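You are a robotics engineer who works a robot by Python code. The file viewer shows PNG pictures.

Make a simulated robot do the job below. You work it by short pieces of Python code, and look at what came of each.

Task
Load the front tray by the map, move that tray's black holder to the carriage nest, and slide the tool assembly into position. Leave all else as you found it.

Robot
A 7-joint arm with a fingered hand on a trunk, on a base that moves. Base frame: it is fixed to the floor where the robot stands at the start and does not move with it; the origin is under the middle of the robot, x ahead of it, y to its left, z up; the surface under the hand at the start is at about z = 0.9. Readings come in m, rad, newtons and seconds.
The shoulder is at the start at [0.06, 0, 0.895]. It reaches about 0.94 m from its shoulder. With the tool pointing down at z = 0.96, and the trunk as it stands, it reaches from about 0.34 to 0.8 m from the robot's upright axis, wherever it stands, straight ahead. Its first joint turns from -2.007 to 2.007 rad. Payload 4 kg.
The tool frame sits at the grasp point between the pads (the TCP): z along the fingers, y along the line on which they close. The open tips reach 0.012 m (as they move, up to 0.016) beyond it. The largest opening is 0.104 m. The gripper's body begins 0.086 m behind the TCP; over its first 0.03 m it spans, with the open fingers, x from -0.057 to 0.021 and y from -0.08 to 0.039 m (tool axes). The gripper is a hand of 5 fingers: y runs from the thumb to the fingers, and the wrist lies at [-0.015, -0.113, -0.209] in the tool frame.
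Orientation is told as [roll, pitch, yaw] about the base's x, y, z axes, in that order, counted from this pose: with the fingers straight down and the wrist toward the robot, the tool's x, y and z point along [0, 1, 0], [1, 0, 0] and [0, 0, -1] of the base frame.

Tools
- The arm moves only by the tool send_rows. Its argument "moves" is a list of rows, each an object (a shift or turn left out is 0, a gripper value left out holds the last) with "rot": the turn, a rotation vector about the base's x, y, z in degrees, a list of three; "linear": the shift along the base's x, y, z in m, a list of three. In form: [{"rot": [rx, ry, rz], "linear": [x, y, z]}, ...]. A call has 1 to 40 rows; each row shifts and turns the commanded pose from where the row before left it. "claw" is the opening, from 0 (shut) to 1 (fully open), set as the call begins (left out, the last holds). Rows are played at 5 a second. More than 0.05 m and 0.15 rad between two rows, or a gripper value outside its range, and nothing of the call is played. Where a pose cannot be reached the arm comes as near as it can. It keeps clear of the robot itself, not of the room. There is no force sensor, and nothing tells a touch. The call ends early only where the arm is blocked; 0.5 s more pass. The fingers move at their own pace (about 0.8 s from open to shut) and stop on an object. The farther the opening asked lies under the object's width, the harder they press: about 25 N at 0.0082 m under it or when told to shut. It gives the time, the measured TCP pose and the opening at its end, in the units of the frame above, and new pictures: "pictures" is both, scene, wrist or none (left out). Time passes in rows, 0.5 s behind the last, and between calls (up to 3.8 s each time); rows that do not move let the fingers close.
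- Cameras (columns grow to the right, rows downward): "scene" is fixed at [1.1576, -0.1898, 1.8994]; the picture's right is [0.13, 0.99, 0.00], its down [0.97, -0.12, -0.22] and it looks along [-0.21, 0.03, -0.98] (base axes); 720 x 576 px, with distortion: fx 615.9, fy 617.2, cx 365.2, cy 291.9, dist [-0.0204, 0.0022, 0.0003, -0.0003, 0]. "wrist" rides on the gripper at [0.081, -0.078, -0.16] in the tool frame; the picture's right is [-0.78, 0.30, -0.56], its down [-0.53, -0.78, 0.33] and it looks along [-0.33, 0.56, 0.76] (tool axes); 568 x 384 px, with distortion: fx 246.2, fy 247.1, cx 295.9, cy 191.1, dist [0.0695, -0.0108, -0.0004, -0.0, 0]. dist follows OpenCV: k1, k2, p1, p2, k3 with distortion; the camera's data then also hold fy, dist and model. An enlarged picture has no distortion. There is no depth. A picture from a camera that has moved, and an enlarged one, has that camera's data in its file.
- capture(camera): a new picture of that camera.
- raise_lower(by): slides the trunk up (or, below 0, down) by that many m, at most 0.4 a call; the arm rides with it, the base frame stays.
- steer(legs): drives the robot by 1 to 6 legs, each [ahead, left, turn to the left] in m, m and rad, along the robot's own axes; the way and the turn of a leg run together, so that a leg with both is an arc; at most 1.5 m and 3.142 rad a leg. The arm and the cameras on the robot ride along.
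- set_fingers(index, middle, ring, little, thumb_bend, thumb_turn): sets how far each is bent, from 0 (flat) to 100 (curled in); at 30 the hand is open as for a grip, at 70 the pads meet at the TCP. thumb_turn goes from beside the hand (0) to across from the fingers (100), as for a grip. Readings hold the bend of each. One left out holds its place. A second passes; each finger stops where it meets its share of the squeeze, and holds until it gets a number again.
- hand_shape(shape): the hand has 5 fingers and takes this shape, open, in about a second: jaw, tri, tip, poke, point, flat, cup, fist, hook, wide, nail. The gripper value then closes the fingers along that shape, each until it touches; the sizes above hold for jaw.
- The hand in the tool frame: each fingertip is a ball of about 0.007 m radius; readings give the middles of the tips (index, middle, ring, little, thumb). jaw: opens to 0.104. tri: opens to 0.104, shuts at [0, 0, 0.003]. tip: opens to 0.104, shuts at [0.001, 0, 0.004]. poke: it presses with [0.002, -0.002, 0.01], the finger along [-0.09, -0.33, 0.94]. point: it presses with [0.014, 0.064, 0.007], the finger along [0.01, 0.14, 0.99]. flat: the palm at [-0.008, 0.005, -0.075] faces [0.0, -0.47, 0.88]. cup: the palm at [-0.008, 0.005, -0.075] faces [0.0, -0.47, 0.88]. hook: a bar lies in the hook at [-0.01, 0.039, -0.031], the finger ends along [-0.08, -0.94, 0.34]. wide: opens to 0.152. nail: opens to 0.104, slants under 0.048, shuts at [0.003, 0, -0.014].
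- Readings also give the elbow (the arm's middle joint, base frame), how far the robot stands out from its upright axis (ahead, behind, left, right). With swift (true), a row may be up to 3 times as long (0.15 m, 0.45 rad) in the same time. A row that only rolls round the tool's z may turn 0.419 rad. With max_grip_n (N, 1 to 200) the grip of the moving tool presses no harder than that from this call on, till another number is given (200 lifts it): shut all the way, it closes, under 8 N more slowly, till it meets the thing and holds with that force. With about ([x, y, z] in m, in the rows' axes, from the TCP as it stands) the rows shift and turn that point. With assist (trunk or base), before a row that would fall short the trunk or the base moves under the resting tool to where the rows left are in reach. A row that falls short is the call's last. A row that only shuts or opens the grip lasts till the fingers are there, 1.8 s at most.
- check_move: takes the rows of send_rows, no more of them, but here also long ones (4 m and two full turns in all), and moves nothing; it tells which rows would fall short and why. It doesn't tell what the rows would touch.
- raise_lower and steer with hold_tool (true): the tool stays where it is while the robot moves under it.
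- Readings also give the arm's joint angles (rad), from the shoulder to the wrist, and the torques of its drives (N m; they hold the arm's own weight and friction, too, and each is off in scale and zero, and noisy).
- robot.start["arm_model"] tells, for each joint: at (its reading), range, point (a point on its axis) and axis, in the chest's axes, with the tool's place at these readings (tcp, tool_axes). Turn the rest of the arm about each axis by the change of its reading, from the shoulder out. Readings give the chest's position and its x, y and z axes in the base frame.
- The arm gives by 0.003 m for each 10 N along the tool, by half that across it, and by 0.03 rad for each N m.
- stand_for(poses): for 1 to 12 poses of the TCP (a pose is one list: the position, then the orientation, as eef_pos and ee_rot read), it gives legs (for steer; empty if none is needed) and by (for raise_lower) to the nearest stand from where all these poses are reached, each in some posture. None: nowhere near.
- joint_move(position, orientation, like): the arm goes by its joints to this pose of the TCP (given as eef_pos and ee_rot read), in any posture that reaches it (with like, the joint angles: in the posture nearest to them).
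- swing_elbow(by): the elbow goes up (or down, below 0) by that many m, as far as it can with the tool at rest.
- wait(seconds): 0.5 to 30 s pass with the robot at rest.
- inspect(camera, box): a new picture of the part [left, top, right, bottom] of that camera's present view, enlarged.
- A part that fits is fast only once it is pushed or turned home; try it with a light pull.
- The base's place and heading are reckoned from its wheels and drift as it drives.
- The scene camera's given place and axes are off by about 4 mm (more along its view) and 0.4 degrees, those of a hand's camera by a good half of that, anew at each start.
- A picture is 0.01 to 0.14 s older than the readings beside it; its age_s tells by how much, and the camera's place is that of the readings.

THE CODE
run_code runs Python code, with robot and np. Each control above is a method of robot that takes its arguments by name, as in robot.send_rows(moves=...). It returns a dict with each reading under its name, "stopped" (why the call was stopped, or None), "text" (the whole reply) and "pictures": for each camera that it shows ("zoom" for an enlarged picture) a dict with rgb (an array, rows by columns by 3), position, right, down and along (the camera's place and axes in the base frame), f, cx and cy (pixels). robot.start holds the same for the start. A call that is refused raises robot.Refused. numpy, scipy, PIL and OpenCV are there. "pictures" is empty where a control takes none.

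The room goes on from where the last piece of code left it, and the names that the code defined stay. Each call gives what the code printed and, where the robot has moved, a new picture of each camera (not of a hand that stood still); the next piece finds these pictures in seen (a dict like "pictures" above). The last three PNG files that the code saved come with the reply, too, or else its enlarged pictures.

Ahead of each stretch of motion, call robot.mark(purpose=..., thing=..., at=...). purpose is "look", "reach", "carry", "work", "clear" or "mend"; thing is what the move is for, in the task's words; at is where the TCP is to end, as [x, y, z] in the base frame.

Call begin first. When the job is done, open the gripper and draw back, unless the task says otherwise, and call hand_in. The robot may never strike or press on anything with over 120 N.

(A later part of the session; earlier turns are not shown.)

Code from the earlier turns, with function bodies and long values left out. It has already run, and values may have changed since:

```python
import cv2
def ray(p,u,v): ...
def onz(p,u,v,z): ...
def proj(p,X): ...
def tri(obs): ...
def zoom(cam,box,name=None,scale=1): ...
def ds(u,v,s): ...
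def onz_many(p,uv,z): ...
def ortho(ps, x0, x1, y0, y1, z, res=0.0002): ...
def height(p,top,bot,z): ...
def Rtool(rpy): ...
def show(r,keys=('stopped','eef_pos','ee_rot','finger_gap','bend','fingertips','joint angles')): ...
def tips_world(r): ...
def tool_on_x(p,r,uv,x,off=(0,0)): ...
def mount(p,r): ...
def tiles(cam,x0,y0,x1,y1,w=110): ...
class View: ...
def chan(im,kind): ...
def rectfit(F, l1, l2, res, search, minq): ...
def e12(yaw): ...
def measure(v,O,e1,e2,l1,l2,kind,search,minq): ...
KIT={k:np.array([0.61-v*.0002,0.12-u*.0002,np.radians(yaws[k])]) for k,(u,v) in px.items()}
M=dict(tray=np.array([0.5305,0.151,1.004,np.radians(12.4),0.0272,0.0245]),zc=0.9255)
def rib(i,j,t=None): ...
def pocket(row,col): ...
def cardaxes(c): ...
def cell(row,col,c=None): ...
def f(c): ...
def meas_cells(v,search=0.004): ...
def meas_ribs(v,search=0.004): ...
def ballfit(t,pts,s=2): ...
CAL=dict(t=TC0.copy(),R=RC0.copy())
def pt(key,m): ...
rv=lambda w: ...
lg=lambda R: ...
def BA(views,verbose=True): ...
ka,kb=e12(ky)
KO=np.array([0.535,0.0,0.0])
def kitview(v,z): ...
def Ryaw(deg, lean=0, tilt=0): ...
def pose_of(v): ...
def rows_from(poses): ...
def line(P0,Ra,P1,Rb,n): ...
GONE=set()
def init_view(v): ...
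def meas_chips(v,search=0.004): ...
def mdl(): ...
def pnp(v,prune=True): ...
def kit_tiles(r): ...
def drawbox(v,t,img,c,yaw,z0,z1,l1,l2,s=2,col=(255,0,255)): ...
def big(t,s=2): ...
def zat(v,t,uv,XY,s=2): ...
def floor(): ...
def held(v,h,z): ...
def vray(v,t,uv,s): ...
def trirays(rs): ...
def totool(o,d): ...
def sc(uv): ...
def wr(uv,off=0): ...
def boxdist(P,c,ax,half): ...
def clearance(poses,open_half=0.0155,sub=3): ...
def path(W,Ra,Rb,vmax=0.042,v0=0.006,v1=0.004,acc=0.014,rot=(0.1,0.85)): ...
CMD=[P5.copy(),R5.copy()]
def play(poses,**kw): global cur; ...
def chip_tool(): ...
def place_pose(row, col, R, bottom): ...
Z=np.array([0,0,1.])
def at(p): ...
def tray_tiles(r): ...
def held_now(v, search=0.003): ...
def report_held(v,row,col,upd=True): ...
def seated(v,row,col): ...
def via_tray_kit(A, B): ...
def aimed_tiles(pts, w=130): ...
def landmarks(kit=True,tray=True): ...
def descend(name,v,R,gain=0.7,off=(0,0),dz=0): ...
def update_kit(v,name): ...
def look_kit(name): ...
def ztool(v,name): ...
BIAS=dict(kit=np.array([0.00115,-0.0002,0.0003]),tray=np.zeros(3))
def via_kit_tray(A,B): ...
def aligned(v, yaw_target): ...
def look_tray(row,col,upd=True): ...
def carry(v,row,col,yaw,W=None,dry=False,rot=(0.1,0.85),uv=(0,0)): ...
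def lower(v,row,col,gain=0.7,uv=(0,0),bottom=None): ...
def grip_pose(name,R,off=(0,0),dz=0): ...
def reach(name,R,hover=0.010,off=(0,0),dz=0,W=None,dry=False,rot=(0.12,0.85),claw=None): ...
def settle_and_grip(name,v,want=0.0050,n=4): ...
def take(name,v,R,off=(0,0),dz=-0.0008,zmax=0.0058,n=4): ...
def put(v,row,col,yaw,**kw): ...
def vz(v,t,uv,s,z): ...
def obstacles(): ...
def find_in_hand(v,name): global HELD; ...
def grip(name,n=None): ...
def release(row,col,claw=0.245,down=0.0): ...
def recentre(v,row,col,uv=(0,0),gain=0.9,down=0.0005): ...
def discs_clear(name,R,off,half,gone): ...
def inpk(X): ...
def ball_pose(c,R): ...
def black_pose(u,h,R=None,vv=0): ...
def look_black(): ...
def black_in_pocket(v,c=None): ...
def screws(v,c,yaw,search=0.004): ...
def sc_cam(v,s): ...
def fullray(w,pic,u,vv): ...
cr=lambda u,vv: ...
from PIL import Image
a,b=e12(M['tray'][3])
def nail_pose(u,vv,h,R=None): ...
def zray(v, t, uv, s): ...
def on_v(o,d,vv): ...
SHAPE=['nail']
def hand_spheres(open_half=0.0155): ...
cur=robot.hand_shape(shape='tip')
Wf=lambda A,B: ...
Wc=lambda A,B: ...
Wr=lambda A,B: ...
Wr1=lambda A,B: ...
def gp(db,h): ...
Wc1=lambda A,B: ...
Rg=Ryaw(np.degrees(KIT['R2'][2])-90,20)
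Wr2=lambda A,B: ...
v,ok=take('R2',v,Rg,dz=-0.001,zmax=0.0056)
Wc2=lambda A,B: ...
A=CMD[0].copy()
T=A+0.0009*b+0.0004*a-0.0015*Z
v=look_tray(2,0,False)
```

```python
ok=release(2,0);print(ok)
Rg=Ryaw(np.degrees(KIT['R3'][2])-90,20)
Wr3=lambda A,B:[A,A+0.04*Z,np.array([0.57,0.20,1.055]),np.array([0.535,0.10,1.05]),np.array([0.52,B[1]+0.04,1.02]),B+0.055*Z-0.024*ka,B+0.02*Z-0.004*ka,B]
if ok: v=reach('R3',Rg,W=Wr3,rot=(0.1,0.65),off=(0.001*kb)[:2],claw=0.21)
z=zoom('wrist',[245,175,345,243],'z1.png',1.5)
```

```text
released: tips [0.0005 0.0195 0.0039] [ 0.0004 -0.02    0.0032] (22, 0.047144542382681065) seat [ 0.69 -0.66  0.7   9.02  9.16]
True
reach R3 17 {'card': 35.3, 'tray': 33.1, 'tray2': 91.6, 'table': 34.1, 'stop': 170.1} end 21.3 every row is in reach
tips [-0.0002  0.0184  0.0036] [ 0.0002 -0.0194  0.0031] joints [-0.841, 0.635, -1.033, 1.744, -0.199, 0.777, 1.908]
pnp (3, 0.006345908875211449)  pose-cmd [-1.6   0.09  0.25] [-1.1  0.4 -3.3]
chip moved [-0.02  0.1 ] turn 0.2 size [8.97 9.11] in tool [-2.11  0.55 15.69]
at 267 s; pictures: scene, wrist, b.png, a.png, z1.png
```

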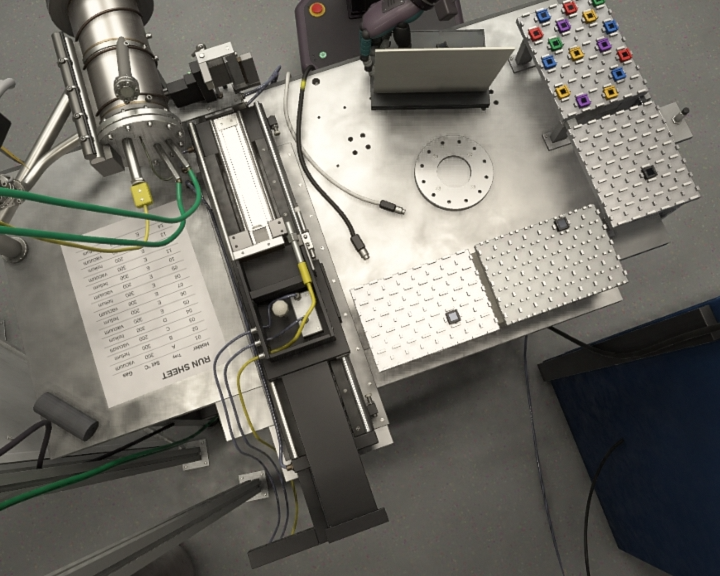

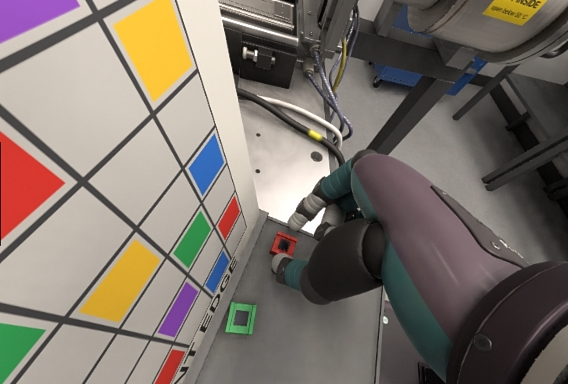

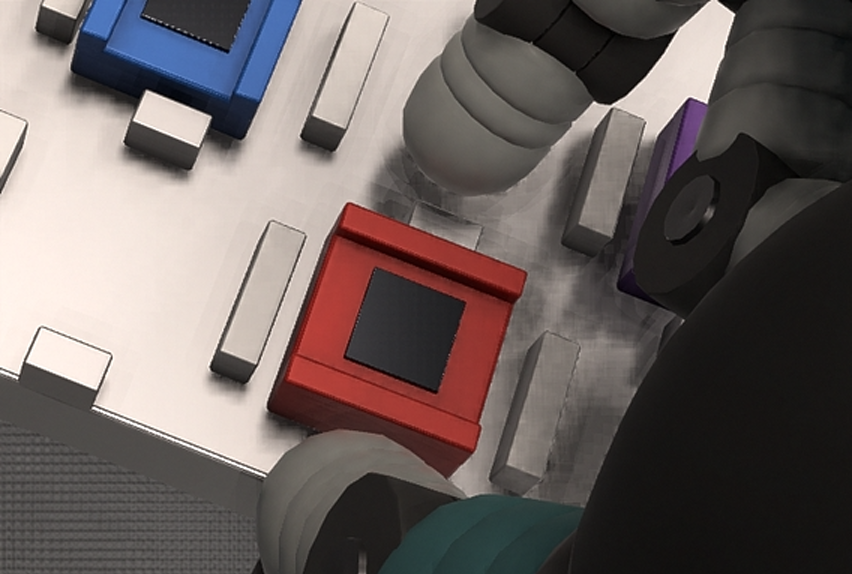

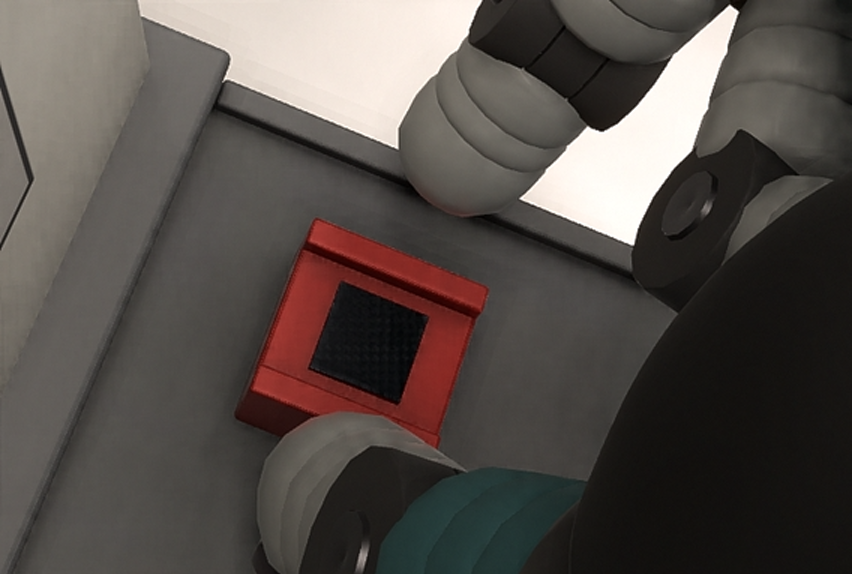

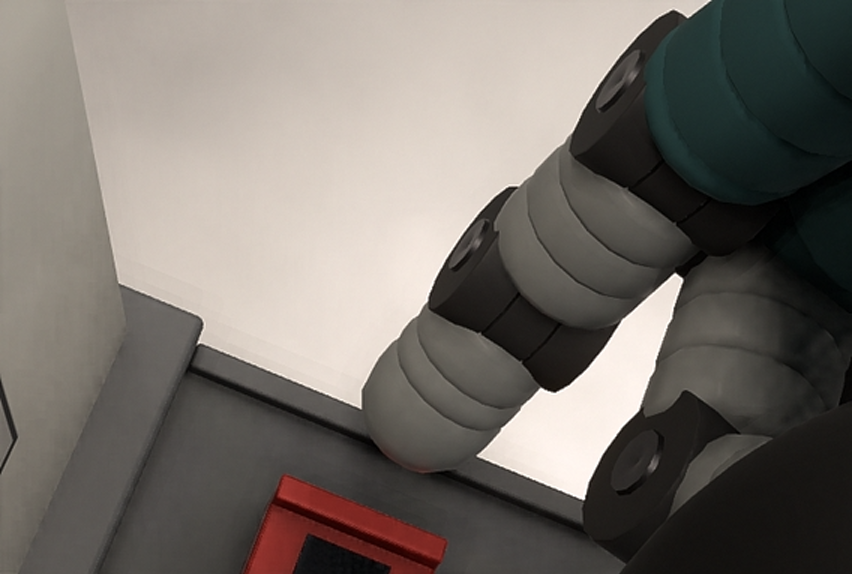

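```python
X=vz(v,v.t[-1],(300,143),1.5,M['zc']-0.0075)-KO;print('rim foot',round(X@ka*1e3,1),round(X@kb*1e3,1))
update_kit(v,'R3')
P,_=pose_of(v);err=P-CMD[0];g=np.array([0.9,0.5,0.4]);cor=g*err+(1-g)*np.array([0.0005,-0.0002,0.0004])
def gp(db,h): return (grip_pose('R3',Rg,(db*kb)[:2],h-0.0096)-cor,Rg)
r=play([tuple(CMD),gp(0.001,0.016),gp(0.0018,0.0125),gp(0.0042,0.0118),gp(0.0062,0.0115),gp(0.0055,0.0100),gp(0.0045,0.0086)])
print(np.array(r['fingertips'])[[0,4]])
KIT['R3'][:2]+=0.0035*kb[:2]
v=look_kit('R3');print('z %.2f'%(ztool(v,'R3')*1e3))
```

```text
rim foot 53.5 -101.0
[[-0.0002  0.0184  0.0036]
 [ 0.0002 -0.0194  0.0031]]
pnp (3, 0.00786522917750924)  pose-cmd [-0.14 -0.67  0.87] [-0.4  0.1 -3.2]
chip moved [ 0.31 -0.86] turn 1.3 size [8.98 9.13] in tool [-1.29  1.38  4.8 ]
z 5.17
at 270 s; pictures: scene, wrist, a.png
```

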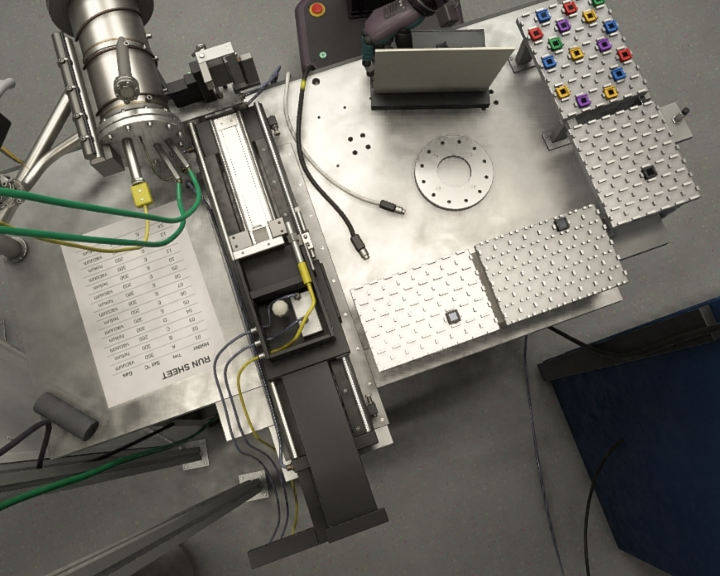

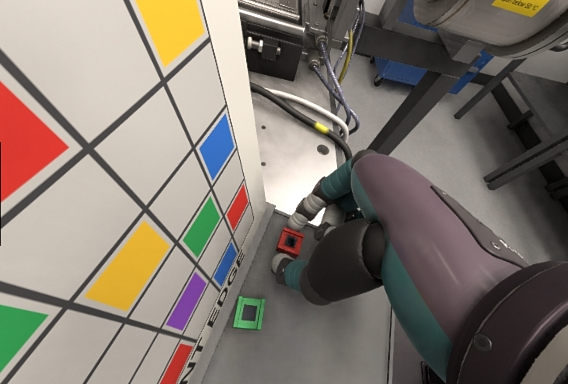

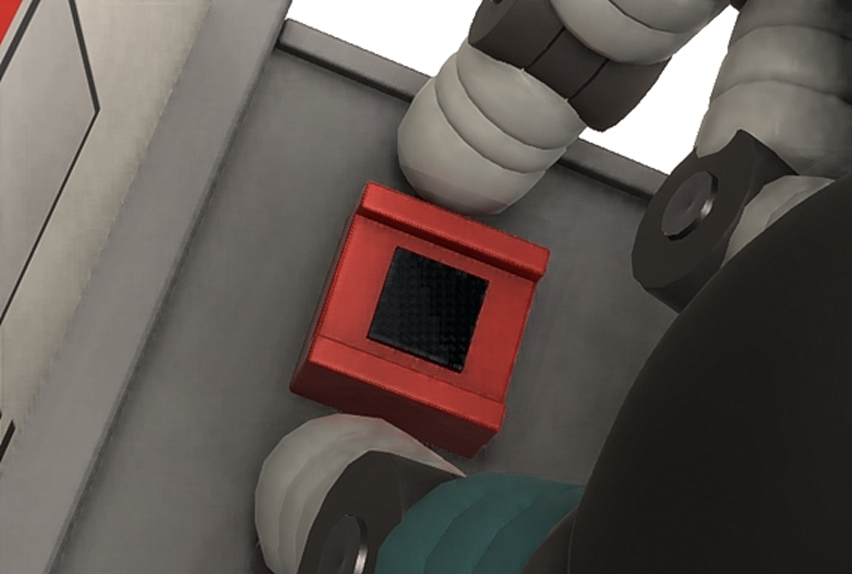

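```python
update_kit(v,'R3')
v=grip('R3');t=np.array(cur['fingertips'])
Wc3=lambda A,B:[A,A+0.02*Z-0.003*ka,A+0.065*Z-0.026*ka,np.array([0.52,A[1]+0.04,1.02]),np.array([0.535,0.10,1.052]),np.array([0.57,min(B[1],0.22)-0.02,1.055]),B+0.04*Z,B]
ps=carry(v,1,3,-78,dry=True,W=Wc3,rot=(0.3,0.85))
```

```text
closed [-0.0005  0.0142  0.0037] [ 0.0002 -0.0164  0.0018] dist 30.6 0.0182 [65.0, 96.0, 98.0, 99.0, 62.0, 100.0] 270.5
pnp (3, 0.0026553278790597858)  pose-cmd [-0.34 -0.43  0.21] [-0.8  0.4 -4.1]
chip moved [-0.09  2.33] turn 0.7 size [8.98 9.08] in tool [-1.   -0.73  4.2 ]
carry 17 {'card': 38.0, 'tray': 27.2, 'tray2': 59.7, 'table': 34.9, 'stop': 176.4} ends 19.6 101.1 every row is in reach
at 271 s; pictures: scene, wrist, a.png
```

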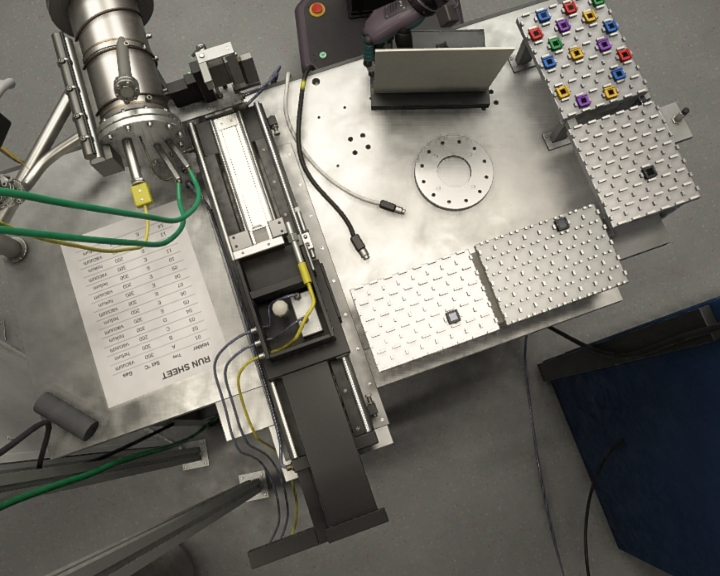

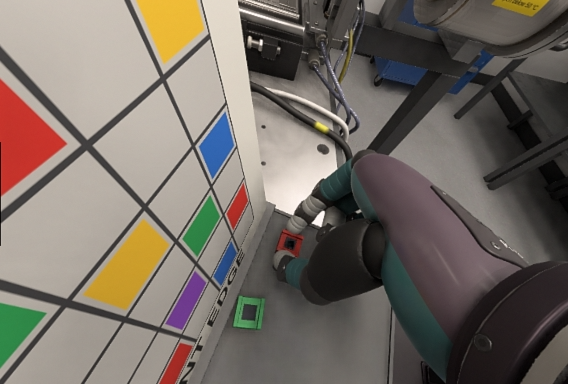

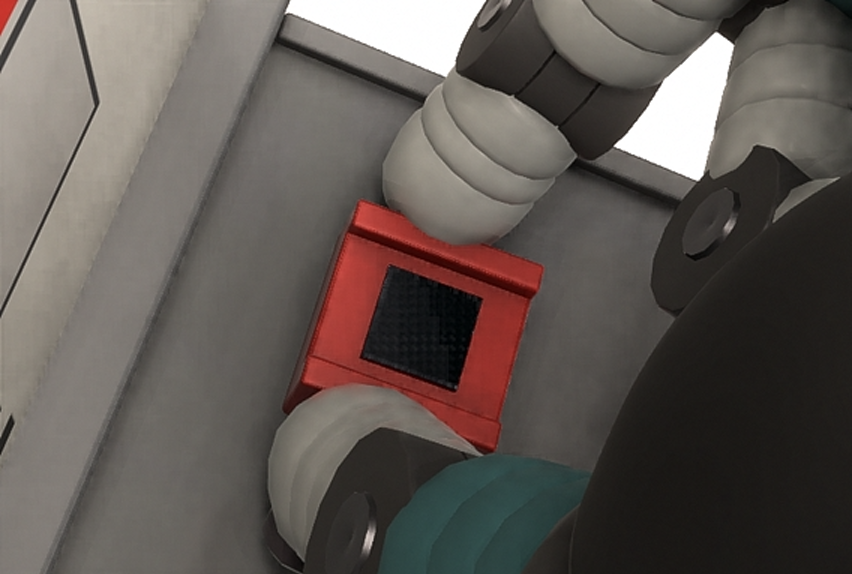

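```python
v=put(v,1,3,-78,W=Wc3,rot=(0.3,0.85))
```

```text
carry 17 {'card': 38.0, 'tray': 27.2, 'tray2': 59.7, 'table': 34.9, 'stop': 176.4} ends 19.6 101.1 every row is in reach
tips [0.0005 0.014  0.0036] [ 0.0002 -0.0164  0.0018] joints [-0.911, 0.937, -0.873, 0.826, -0.037, 1.403, 1.89]
pnp (16, 0.0401906428274811) 0 pose-cmd [ 0.18 -1.54  0.25] [-2.5 -0.5 -7.1]
held: du -0.42 dv -2.33 bottom 9.25 yaw -0.4 | slip 0.26 -0.17 size 8.99 9.13
aimed bottom 4.60
pnp (15, 0.03462675929274332) 1 pose-cmd [ 0.17 -1.7   0.47] [-2.2  0.2 -6.1]
held: du -0.17 dv -0.83 bottom 4.82 yaw 0.1 | slip 0.01 0.01 size 8.99 9.13
at 276 s; pictures: scene, wrist, a.png
```

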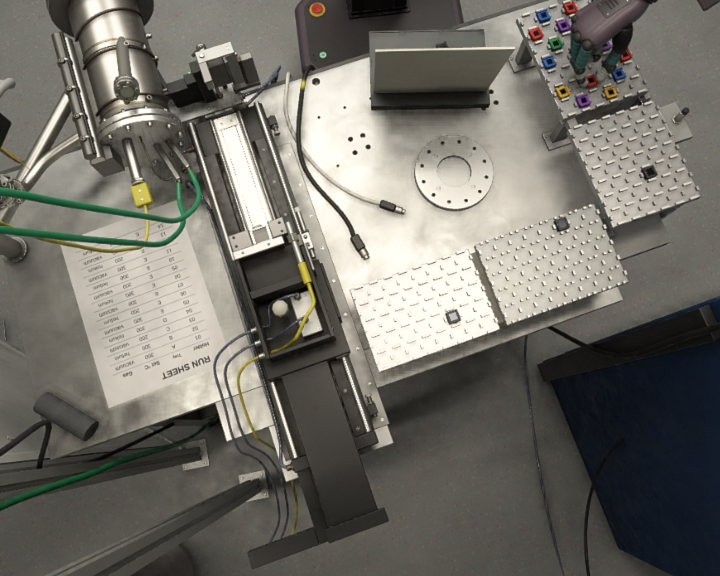

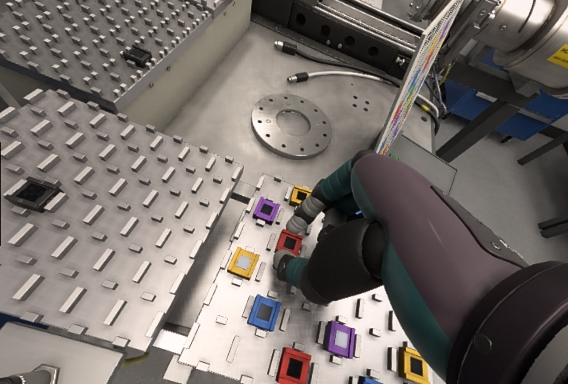

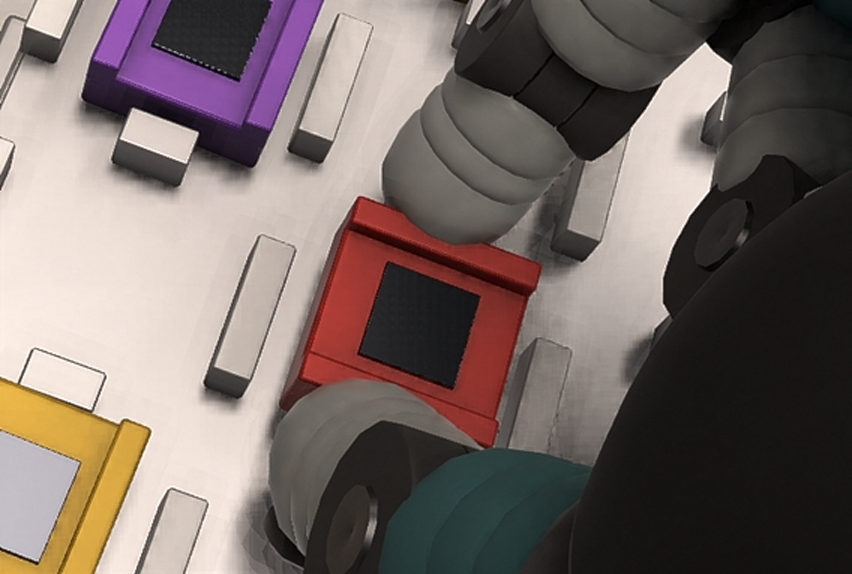

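```python
A=CMD[0].copy();T=A+0.0005*b-0.001*Z
play([tuple(CMD),(T,CMD[1])])
ok=release(1,3);print(ok)
SHAPE[0]='nail'
NBM=np.array([0.0026,-0.0005,-0.0138])
def nail_grip(name,R,h=0.0121,off=(0,0)): return np.r_[KIT[name][:2]+np.array(off),M['zc']-0.0075+h]-R@NBM
for lean in (15,18,20,22,25,28):
    R=Ryaw(np.degrees(KIT['G1'][2])-180,lean);print(lean,clearance([(nail_grip('G1',R,off=(-0.001*ka)[:2]),R)],0.02))
```

```text
released: tips [0.0008 0.0201 0.0039] [ 0.0004 -0.0203  0.0033] (16, 0.035158391186791926) seat [-0.43 -0.44 -0.11  9.01  9.16]
True
15 {'card': 7.4, 'tray': 66.2, 'tray2': 173.3, 'table': 4.1, 'stop': 198.3}
18 {'card': 7.4, 'tray': 66.5, 'tray2': 180.1, 'table': 4.1, 'stop': 198.4}
20 {'card': 7.4, 'tray': 66.9, 'tray2': 184.6, 'table': 4.1, 'stop': 198.5}
22 {'card': 7.4, 'tray': 67.5, 'tray2': 189.2, 'table': 4.1, 'stop': 198.5}
25 {'card': 7.5, 'tray': 68.5, 'tray2': 196.1, 'table': 4.0, 'stop': 198.7}
28 {'card': 7.5, 'tray': 70.0, 'tray2': 202.9, 'table': 4.0, 'stop': 198.8}
at 278 s; pictures: scene, wrist, b.png
```

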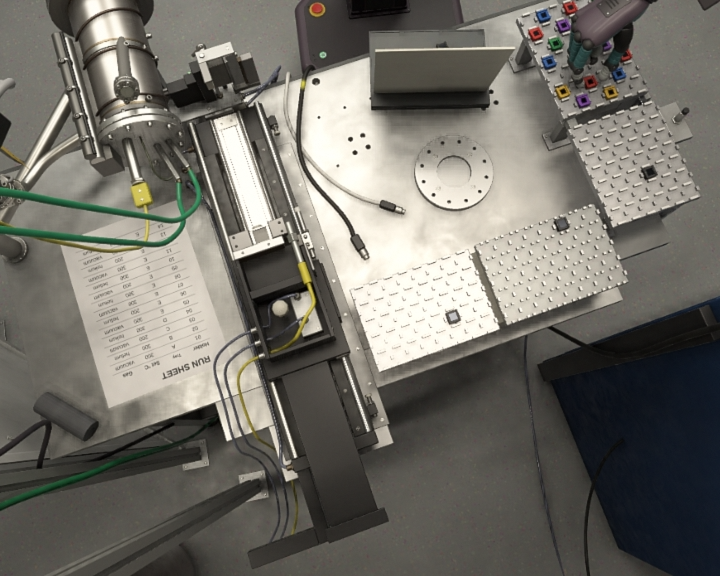

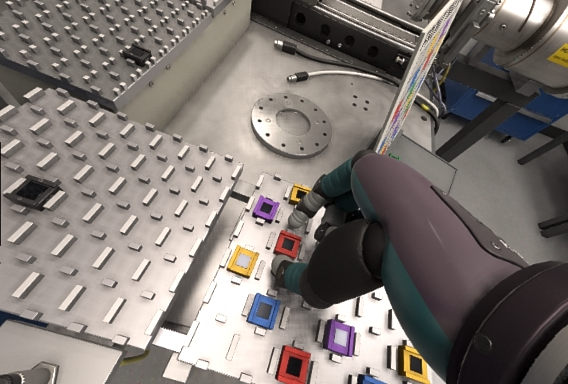

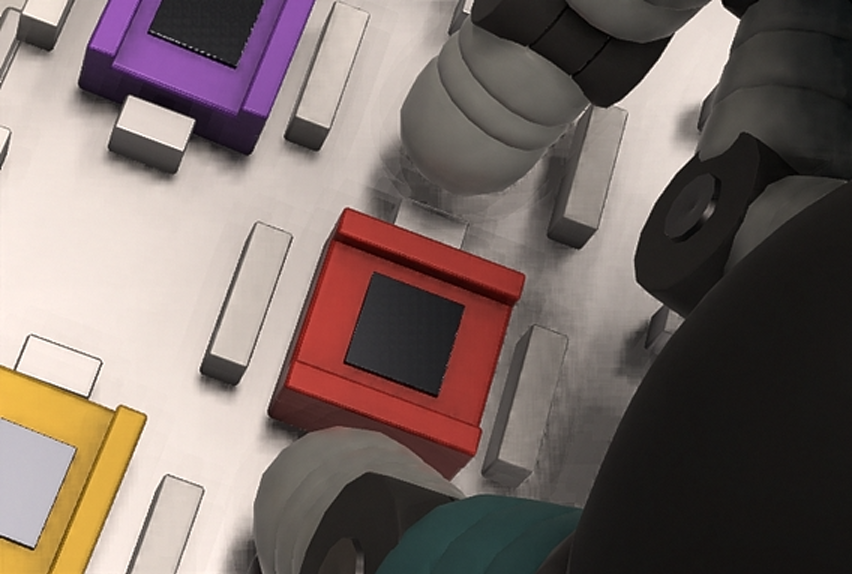

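```python
def parts(P,R,oh=0.02,key='card'):
    S=hand_spheres(oh);X=S[:,:3]@R.T+P;d=boxdist(X,*obstacles()[key])-S[:,3]
    return dict(index=d[:12].min().round(4),curl=d[12:48].min().round(4),thumb=d[48:60].min().round(4),palm=d[60:75].min().round(4),wrist=d[75:79].min().round(4),cam=d[79:].min().round(4))
for lean in (12,15,18,20):
    R=Ryaw(np.degrees(KIT['G1'][2])-180,lean);print(lean,parts(nail_grip('G1',R,off=(-0.001*ka)[:2]),R))
SHAPE[0]='tip'
R=Ryaw(-96.1,20);print('R2 was',parts(np.r_[0.5777,0.013,0.9205],R))
SHAPE[0]='nail'
```

```text
12 {'index': np.float64(0.007), 'curl': np.float64(0.0208), 'thumb': np.float64(0.0161), 'palm': np.float64(0.0238), 'wrist': np.float64(0.0573), 'cam': np.float64(0.0029)}
15 {'index': np.float64(0.0074), 'curl': np.float64(0.021), 'thumb': np.float64(0.0161), 'palm': np.float64(0.027), 'wrist': np.float64(0.0626), 'cam': np.float64(0.0114)}
18 {'index': np.float64(0.0074), 'curl': np.float64(0.0212), 'thumb': np.float64(0.0161), 'palm': np.float64(0.0301), 'wrist': np.float64(0.0677), 'cam': np.float64(0.0199)}
20 {'index': np.float64(0.0074), 'curl': np.float64(0.0212), 'thumb': np.float64(0.0161), 'palm': np.float64(0.0322), 'wrist': np.float64(0.071), 'cam': np.float64(0.0255)}
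R2 was {'index': np.float64(0.0199), 'curl': np.float64(0.0439), 'thumb': np.float64(0.0197), 'palm': np.float64(0.0524), 'wrist': np.float64(0.0749), 'cam': np.float64(0.0236)}
at 278 s; pictures: none, as the robot has not moved
```

```python
Rg=Ryaw(np.degrees(KIT['G1'][2])-180,17);offG=(-0.001*ka)[:2]
G=nail_grip('G1',Rg,off=offG);A=CMD[0].copy();Rc=CMD[1].copy()
robot.mark(purpose='reach',thing='green holder in the kit',at=at(G))
SHAPE[0]='tip'
ps=path([A,A+0.04*Z,np.array([0.62,0.215,1.052]),np.array([0.575,0.19,1.052])],Rc,Rg,rot=(0.3,1.0),v1=0.012)
print(clearance(ps[2:],0.02));play(ps)
print('open',clearance([tuple(CMD)],0.06))
cur=robot.hand_shape(shape='nail');SHAPE[0]='nail'
A=CMD[0].copy();B=G+0.011*Z-BIAS['kit']
ps=path([A,np.array([0.535,0.10,1.045]),np.array([0.525,B[1]+0.03,1.01]),B+0.055*Z-0.028*ka,B+0.02*Z-0.006*ka,B],Rg,Rg,vmax=0.036,v0=0.01)
cl=clearance(ps[:-2],0.02);cm=robot.check_move(moves=rows_from(ps))['text'].split('\n')[0];print(len(ps),cl,cm,clearance(ps[:5],0.06),clearance(ps[-3:],0.02))
assert cm.startswith('every row') and min(cl.values())>5
r=play(ps,claw=0.20,max_grip_n=10);print(np.array(r['fingertips'])[[0,4]],r['finger_gap'])
v=look_kit('G1')
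```

```text
{'card': 88.7, 'tray': 33.9, 'tray2': 67.1, 'table': 126.7, 'stop': 430.9}
open {'card': 67.6, 'tray': 40.0, 'tray2': 154.1, 'table': 132.9, 'stop': 406.3}
13 {'card': 22.4, 'tray': 50.0, 'tray2': 166.0, 'table': 35.4, 'stop': 200.5} every row is in reach {'card': 72.8, 'tray': 44.4, 'tray2': 162.5, 'table': 136.9, 'stop': 303.1} {'card': 10.4, 'tray': 74.1, 'tray2': 182.7, 'table': 14.9, 'stop': 198.2}
[[ 0.0026  0.0177 -0.0141]
 [ 0.0014 -0.0185 -0.0148]] 0.0206
pnp (7, 0.011211812675532267)  pose-cmd [ 0.96 -0.99  0.35] [-6.4  2.3 -3.7]
chip not found
at 283 s; pictures: scene, wrist, a.png
```

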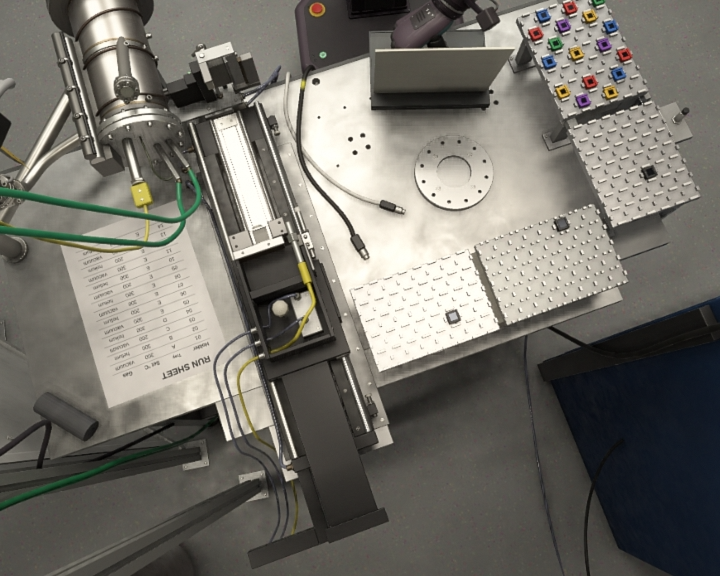

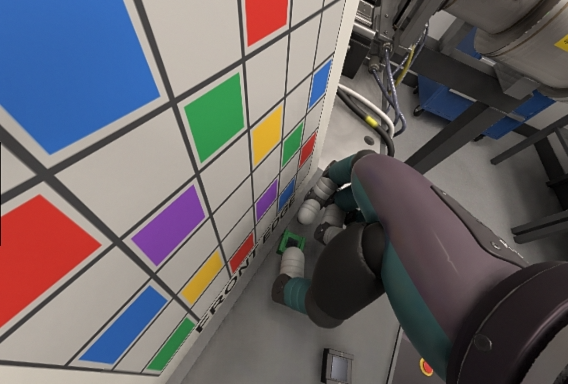

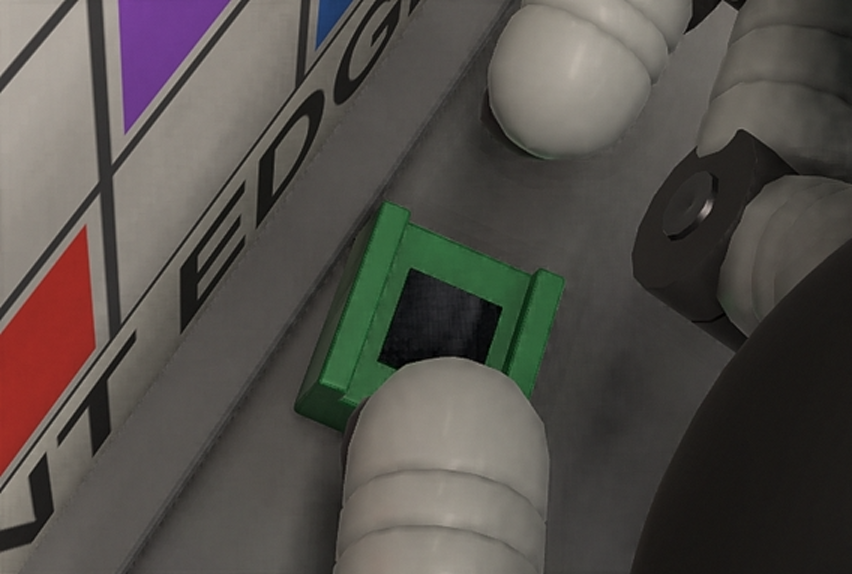

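```python
def chip3(v,O,e1,e2,kind='unsat',search=0.003,show=None):
    # chip seen with one edge partly hidden: match a masked square; e1 points toward the index (the visible edge)
    res=0.00005;H=0.0046+search+0.001
    im=v.patch(O,e1,e2,H,H,res);F=chan(im,kind).astype(np.float32);F=cv2.GaussianBlur(F,(0,0),1.5)
    gy,gx=np.gradient(F);n=F.shape[0]//2;best=None;h=0.00455/res
    t=np.linspace(-0.8,0.8,25)*h;t2=np.linspace(-0.2,0.85,20)*h
    for ang in np.radians(np.arange(-8,8.1,0.5)):
        c,s=np.cos(ang),np.sin(ang)
        pts=np.r_[np.c_[np.full(25,h),t],np.c_[t2,np.full(20,h)],np.c_[t2,np.full(20,-h)]]
        nr=np.r_[np.tile([1,0],(25,1)),np.tile([0,1],(20,1)),np.tile([0,-1],(20,1))]
        Rm=np.array([[c,-s],[s,c]]);pts=pts@Rm.T;nr=nr@Rm.T;k=int(search/res)
        S=np.zeros((2*k+1,2*k+1),np.float32)
        for p_,q_ in zip(pts,nr):
            i,j=int(round(p_[0]))+n,int(round(p_[1]))+n
            S+=-(gy[i-k:i+k+1,j-k:j+k+1]*q_[0]+gx[i-k:i+k+1,j-k:j+k+1]*q_[1])
        i,j=np.unravel_index(S.argmax(),S.shape)
        if best is None or S[i,j]>best[0]: best=(S[i,j],(i-k)*res,(j-k)*res,ang)
    if show:
        o=im.astype(np.uint8).copy();c,s=np.cos(best[3]),np.sin(best[3])
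        q=np.array([[1,1],[1,-1],[-1,-1],[-1,1]])*h@np.array([[c,-s],[s,c]]).T+np.array(best[1:3])/res+n
        cv2.polylines(o,[q[:,::-1].round().astype(np.int32)],True,(255,255,0),1);Image.fromarray(cv2.resize(o,None,fx=2,fy=2)).save(show)
    return dict(X=O+best[1]*e1+best[2]*e2,o=best[1:3],ang=best[3],score=float(best[0]))
e1,e2=e12(KIT['G1'][2]-np.pi)
m=chip3(v,np.r_[KIT['G1'][:2],M['zc']],e1,e2,show='z1.png');print(m)
P,R=pose_of(v);print('ball mid rel. holder',((P+R@NBM-m['X'])@np.array([e1,e2,Z]).T*1e3).round(2)+[0,0,7.5])
```

```text
{'X': array([ 0.5845, -0.0276,  0.9158]), 'o': (np.float64(-5e-05), np.float64(-5e-05)), 'ang': np.float64(0.0), 'score': 289.4704284667969}
ball mid rel. holder [ 0.98 -0.47 23.26]
at 283 s; pictures: z1.png
```

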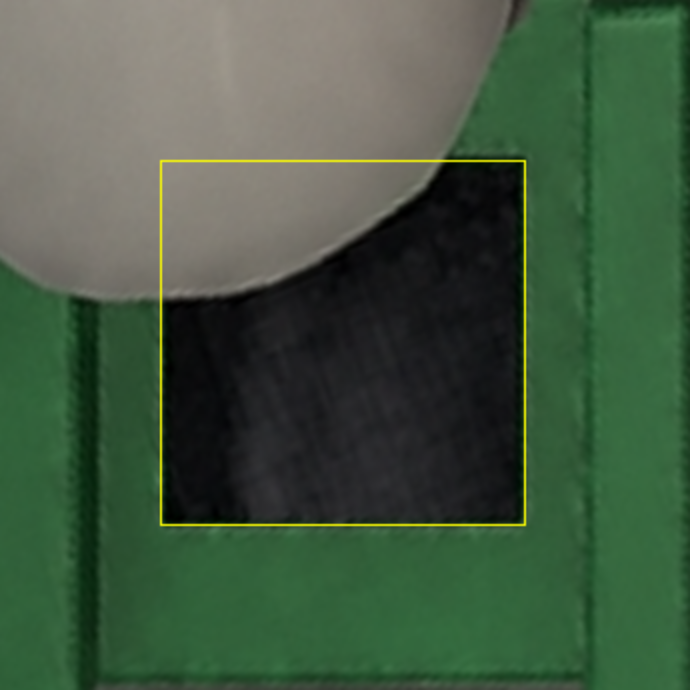

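```python
def nail_look(name,e1,e2):
    v=look_kit(name);m=chip3(v,np.r_[KIT[name][:2],M['zc']],e1,e2);v.m=m
    P,R=pose_of(v);v.rel=(P+R@NBM-m['X'])@np.array([e1,e2,Z]).T+[0,0,0.0075]
    print('chip',np.round(np.array(m['o'])*1e3,2),round(np.degrees(m['ang']),1),round(m['score']),'ball mid rel. holder',(v.rel*1e3).round(2));return v
A=CMD[0].copy();T=A-0.0008*e1-0.0004*e2-0.0113*Z
r=play([tuple(CMD),(np.r_[T[:2],A[2]*0.75+T[2]*0.25],Rg),(np.r_[T[:2],A[2]*0.25+T[2]*0.75],Rg),(T,Rg)])
print(np.array(r['fingertips'])[[0,4]])
v=nail_look('G1',e1,e2)
```

```text
[[ 0.0026  0.0177 -0.0141]
 [ 0.0014 -0.0185 -0.0148]]
pnp (1, 6.328091970508477e-05)  pose-cmd [ 0.09 -1.14  0.95] [-5.   0.1 -3.3]
chip moved [ 0.19 -0.08] turn 0.4 size [9.11 8.99] in tool [ 2.96 -0.91 -8.41]
chip [-0.2  0.1] 0.0 330 ball mid rel. holder [ 0.39 -1.93 12.55]
at 284 s; pictures: scene, wrist, a.png
```

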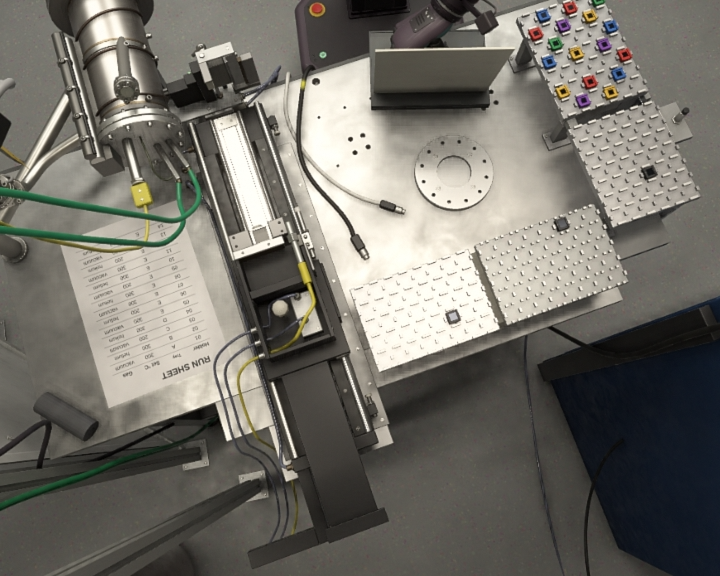

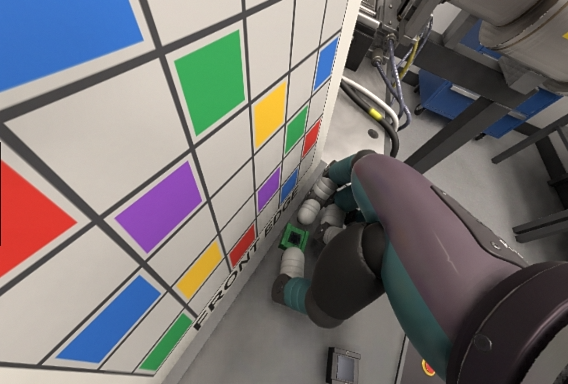

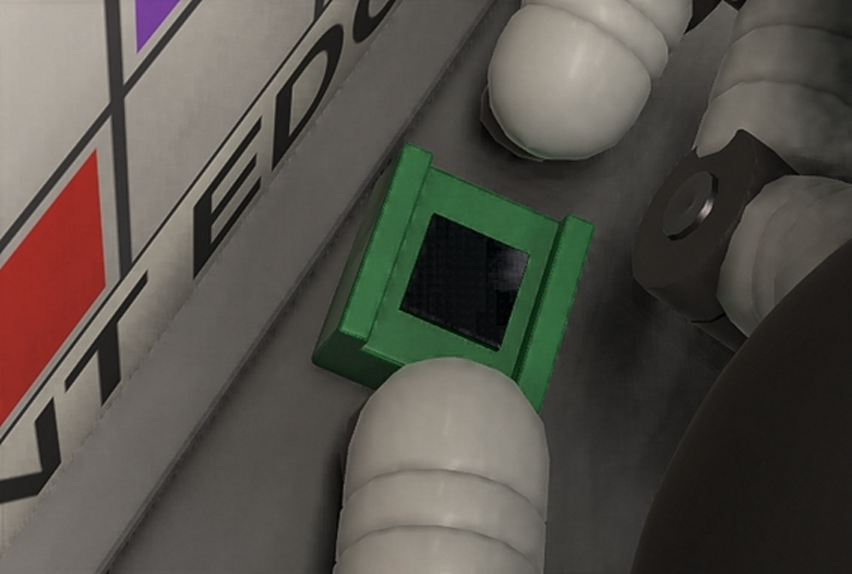

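```python
def wide_view():
    tl=[zoom('wrist',b_) for b_ in ([60,150,280,299],[140,40,360,189],[100,230,320,379],[220,120,360,215])]+[zoom('wrist',[243,207,338,271])]
    w=View(tl,cur);init_view(w);return w
w=wide_view();w.p,w.C=v.p.copy(),v.C.copy()
n=meas_cells(w,0.004);mm=measure(w,np.r_[KIT['G1'][:2],M['zc']],*e12(KIT['G1'][2]),0.009,0.009,'unsat',0.003,3);w.obs[('chip','G1')]=mm
print(n,pnp(w),getattr(w,'bad',None));P,R=pose_of(w)
print(((P+R@NBM-np.r_[KIT['G1'][:2],M['zc']])@np.array([e1,e2,Z]).T+[0,0,0.0075])*1e3)
```

```text
8 (9, 0.028344176798213192) None
[ 0.3602 -1.9492 12.4908]
at 284 s; pictures: 1570_zoom.png, 1571_zoom.png, 1572_zoom.png
```

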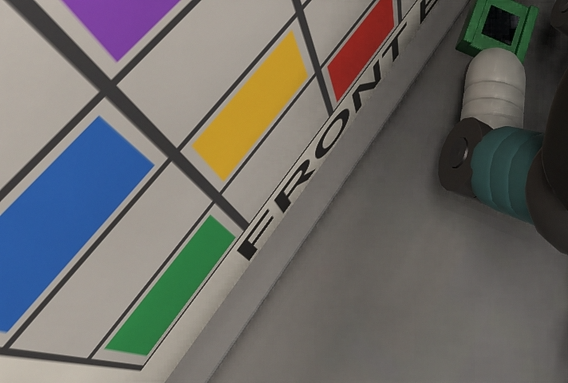

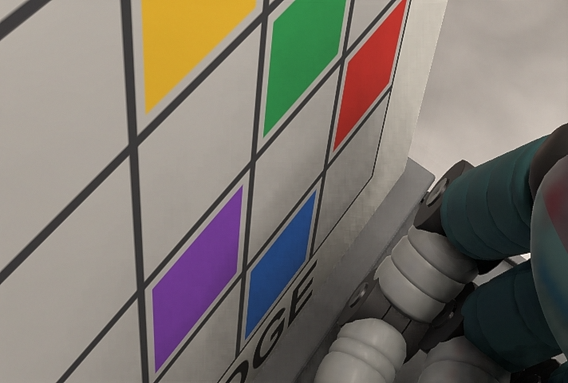

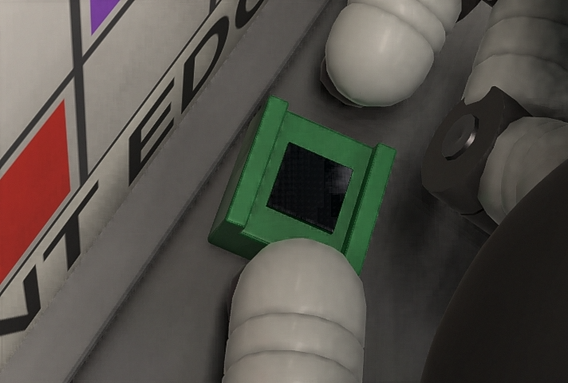

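```python
A=CMD[0].copy();T=A+0.0008*e2-0.0005*Z
r=play([tuple(CMD),(T,Rg),(T,Rg),(T,Rg)],claw=0.09,max_grip_n=4);print(np.array(r['fingertips'])[[0,4]],r['finger_gap'])
w=wide_view();w.p=w.p+(v.p-(np.array(v.r['eef_pos'])+Rtool(v.r['ee_rot'])@CAL['t']));n=meas_cells(w,0.004);print(n,pnp(w))
m=chip3(w,np.r_[KIT['G1'][:2],M['zc']],e1,e2);P,R=pose_of(w)
print(m,((P+R@NBM-m['X'])@np.array([e1,e2,Z]).T+[0,0,0.0075])*1e3)
HELD=dict(q=w.C.T@(m['X']-w.p),e=w.C.T@(rv(Z*m['ang'])@e1),up=w.C.T@Z,name='G1');GONE.add('G1');print(chip_tool()*1e3)
Image.fromarray(big(w.t[-1],1.5)).save('a.png');v=w
```

```text
[[ 0.0028  0.0142 -0.0139]
 [ 0.0031 -0.0148 -0.0147]] 0.0135
8 (8, 0.020826916304593705)
{'X': array([ 0.5846, -0.0286,  0.9158]), 'o': (np.float64(0.00095), np.float64(0.0)), 'ang': np.float64(-0.017453292519943295), 'score': 273.53570556640625} [-0.5216 -1.3355 11.7533]
[ 2.6459 -0.0084 -9.3388]
at 286 s; pictures: scene, wrist, a.png
```

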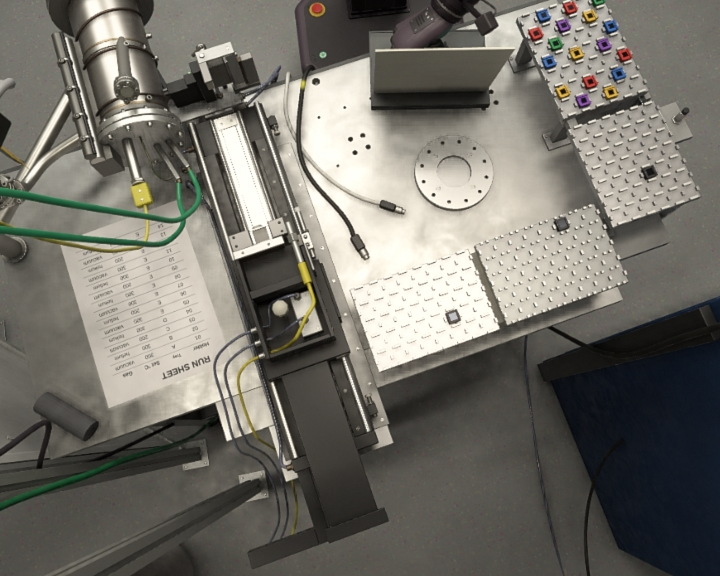

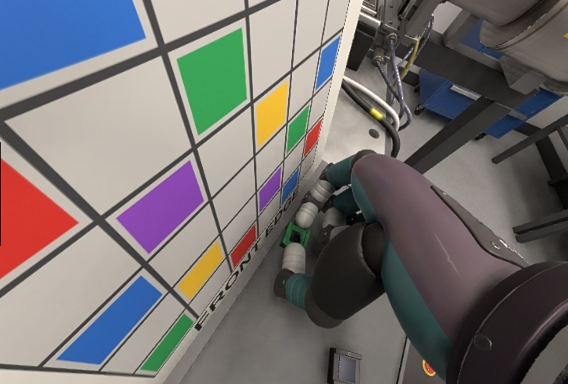

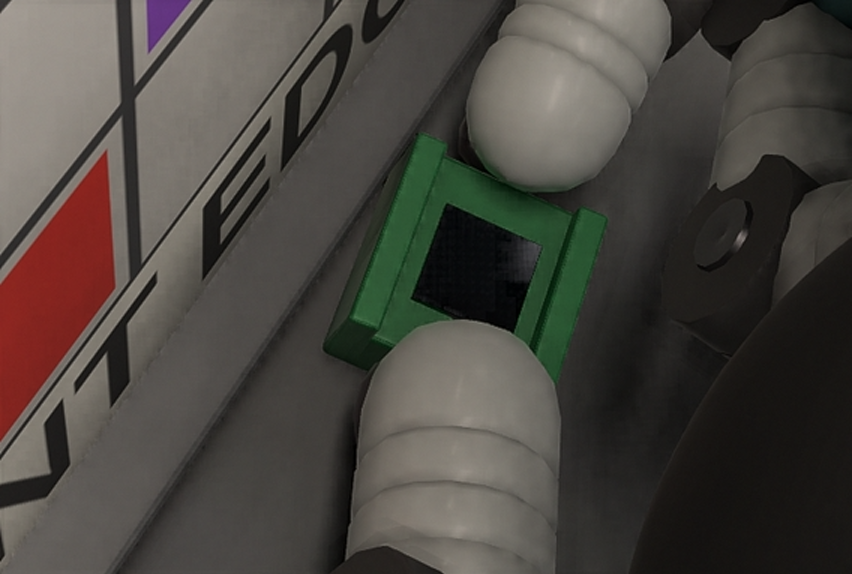

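```python
_held_now_tip=held_now
def held_now(v,search=0.003):
    if SHAPE[0]=='tip': return _held_now_tip(v,search)
    X=v.p+v.C@HELD['q'];e=v.C@HELD['e'];up=v.C@HELD['up']
    m=chip3(v,X,e,np.cross(up,e),search=0.002,show='z1.png');m['s']=(m['score']/1e3,0);return m
A=CMD[0].copy()
robot.mark(purpose='carry',thing='green holder to the front tray',at=at(place_pose(2,2,Rg,0.003)))
r=play([tuple(CMD),(A+0.0015*Z-0.0003*ka,Rg),(A+0.005*Z-0.0012*ka,Rg),(A+0.012*Z-0.004*ka,Rg),(A+0.022*Z-0.008*ka,Rg)]);print(r['finger_gap'])
w=View([zoom('wrist',[243,207,338,271],'a.png',1.5)],cur);init_view(w);m=held_now(w);print(m['o'],m['ang'],m['score'])
```

```text
0.0134
(np.float64(-0.0002), np.float64(-5e-05)) -0.008726646259971648 310.3013916015625
at 287 s; pictures: scene, wrist, a.png, z1.png
```

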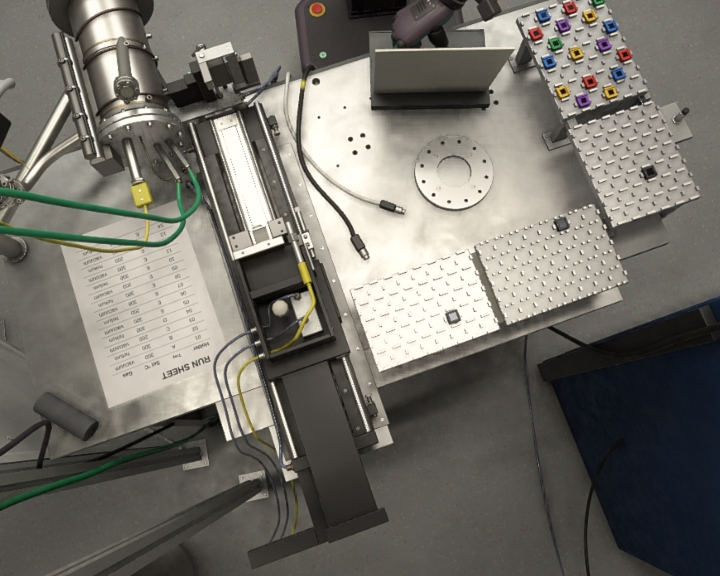

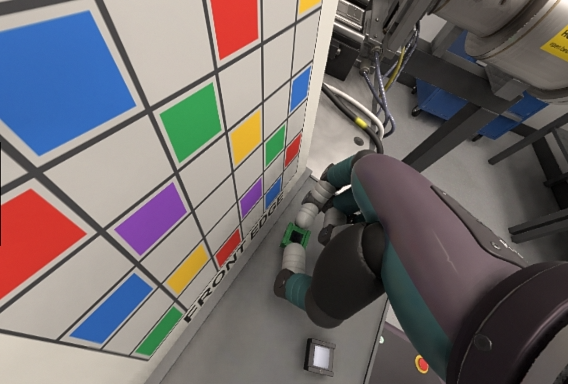

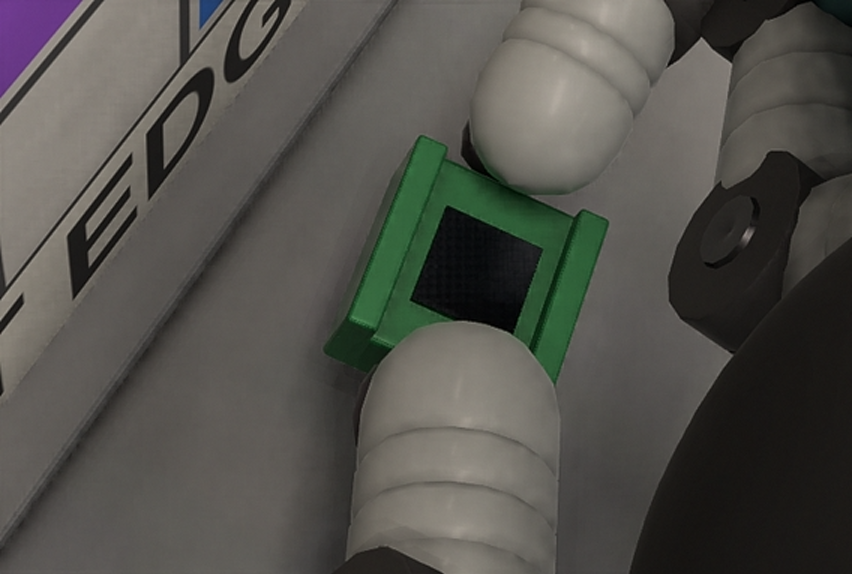

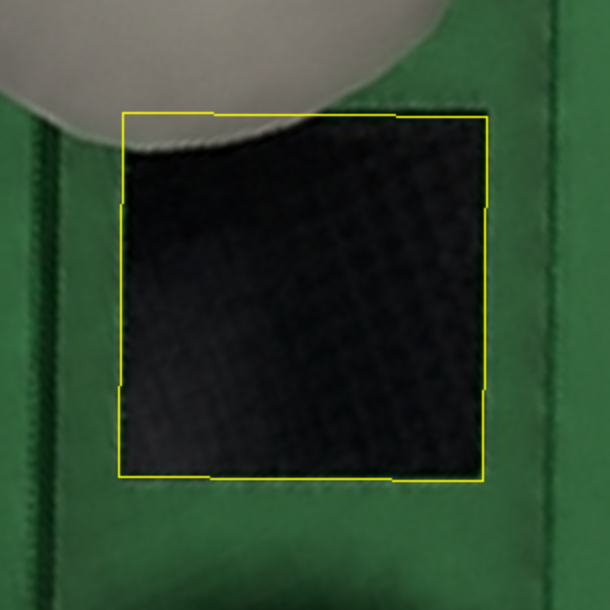

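```python
Wc4=lambda A,B:[A,A+0.04*Z-0.018*ka,np.array([0.53,A[1]+0.035,1.015]),np.array([0.535,0.10,1.04]),np.array([0.57,0.20,1.045]),B+0.04*Z,B]
v=carry(w,2,2,-78,W=Wc4,rot=(0.3,0.85))
if v.h and np.abs(v.h[0][:2]).max()<0.0028: v=lower(v,2,2,bottom=0.0037)
```

```text
carry 15 {'card': 43.9, 'tray': 29.9, 'tray2': 87.2, 'table': 57.4, 'stop': 209.8} ends 21.4 106.3 every row is in reach
tips [ 0.0021  0.0136 -0.013 ] [ 0.0019 -0.0139 -0.014 ] joints [-0.993, 0.901, -0.857, 0.925, -0.058, 1.389, 1.874]
pnp (18, 0.04864970135760247) 2 pose-cmd [-1.53 -0.07 -0.24] [-3.5  4.9 -8.6]
held: du -1.99 dv -0.73 bottom 8.76 yaw 1.1 | slip 0.40 0.00 size 308.41 0.00
aimed bottom 3.70
pnp (19, 0.0519164308246774) 0 pose-cmd [-1.37 -1.07 -0.64] [-4.1  5.2 -7. ]
held: du -0.66 dv -1.22 bottom 3.30 yaw 0.1 | slip 0.00 0.00 size 320.67 0.00
at 292 s; pictures: scene, wrist, z1.png, a.png
```

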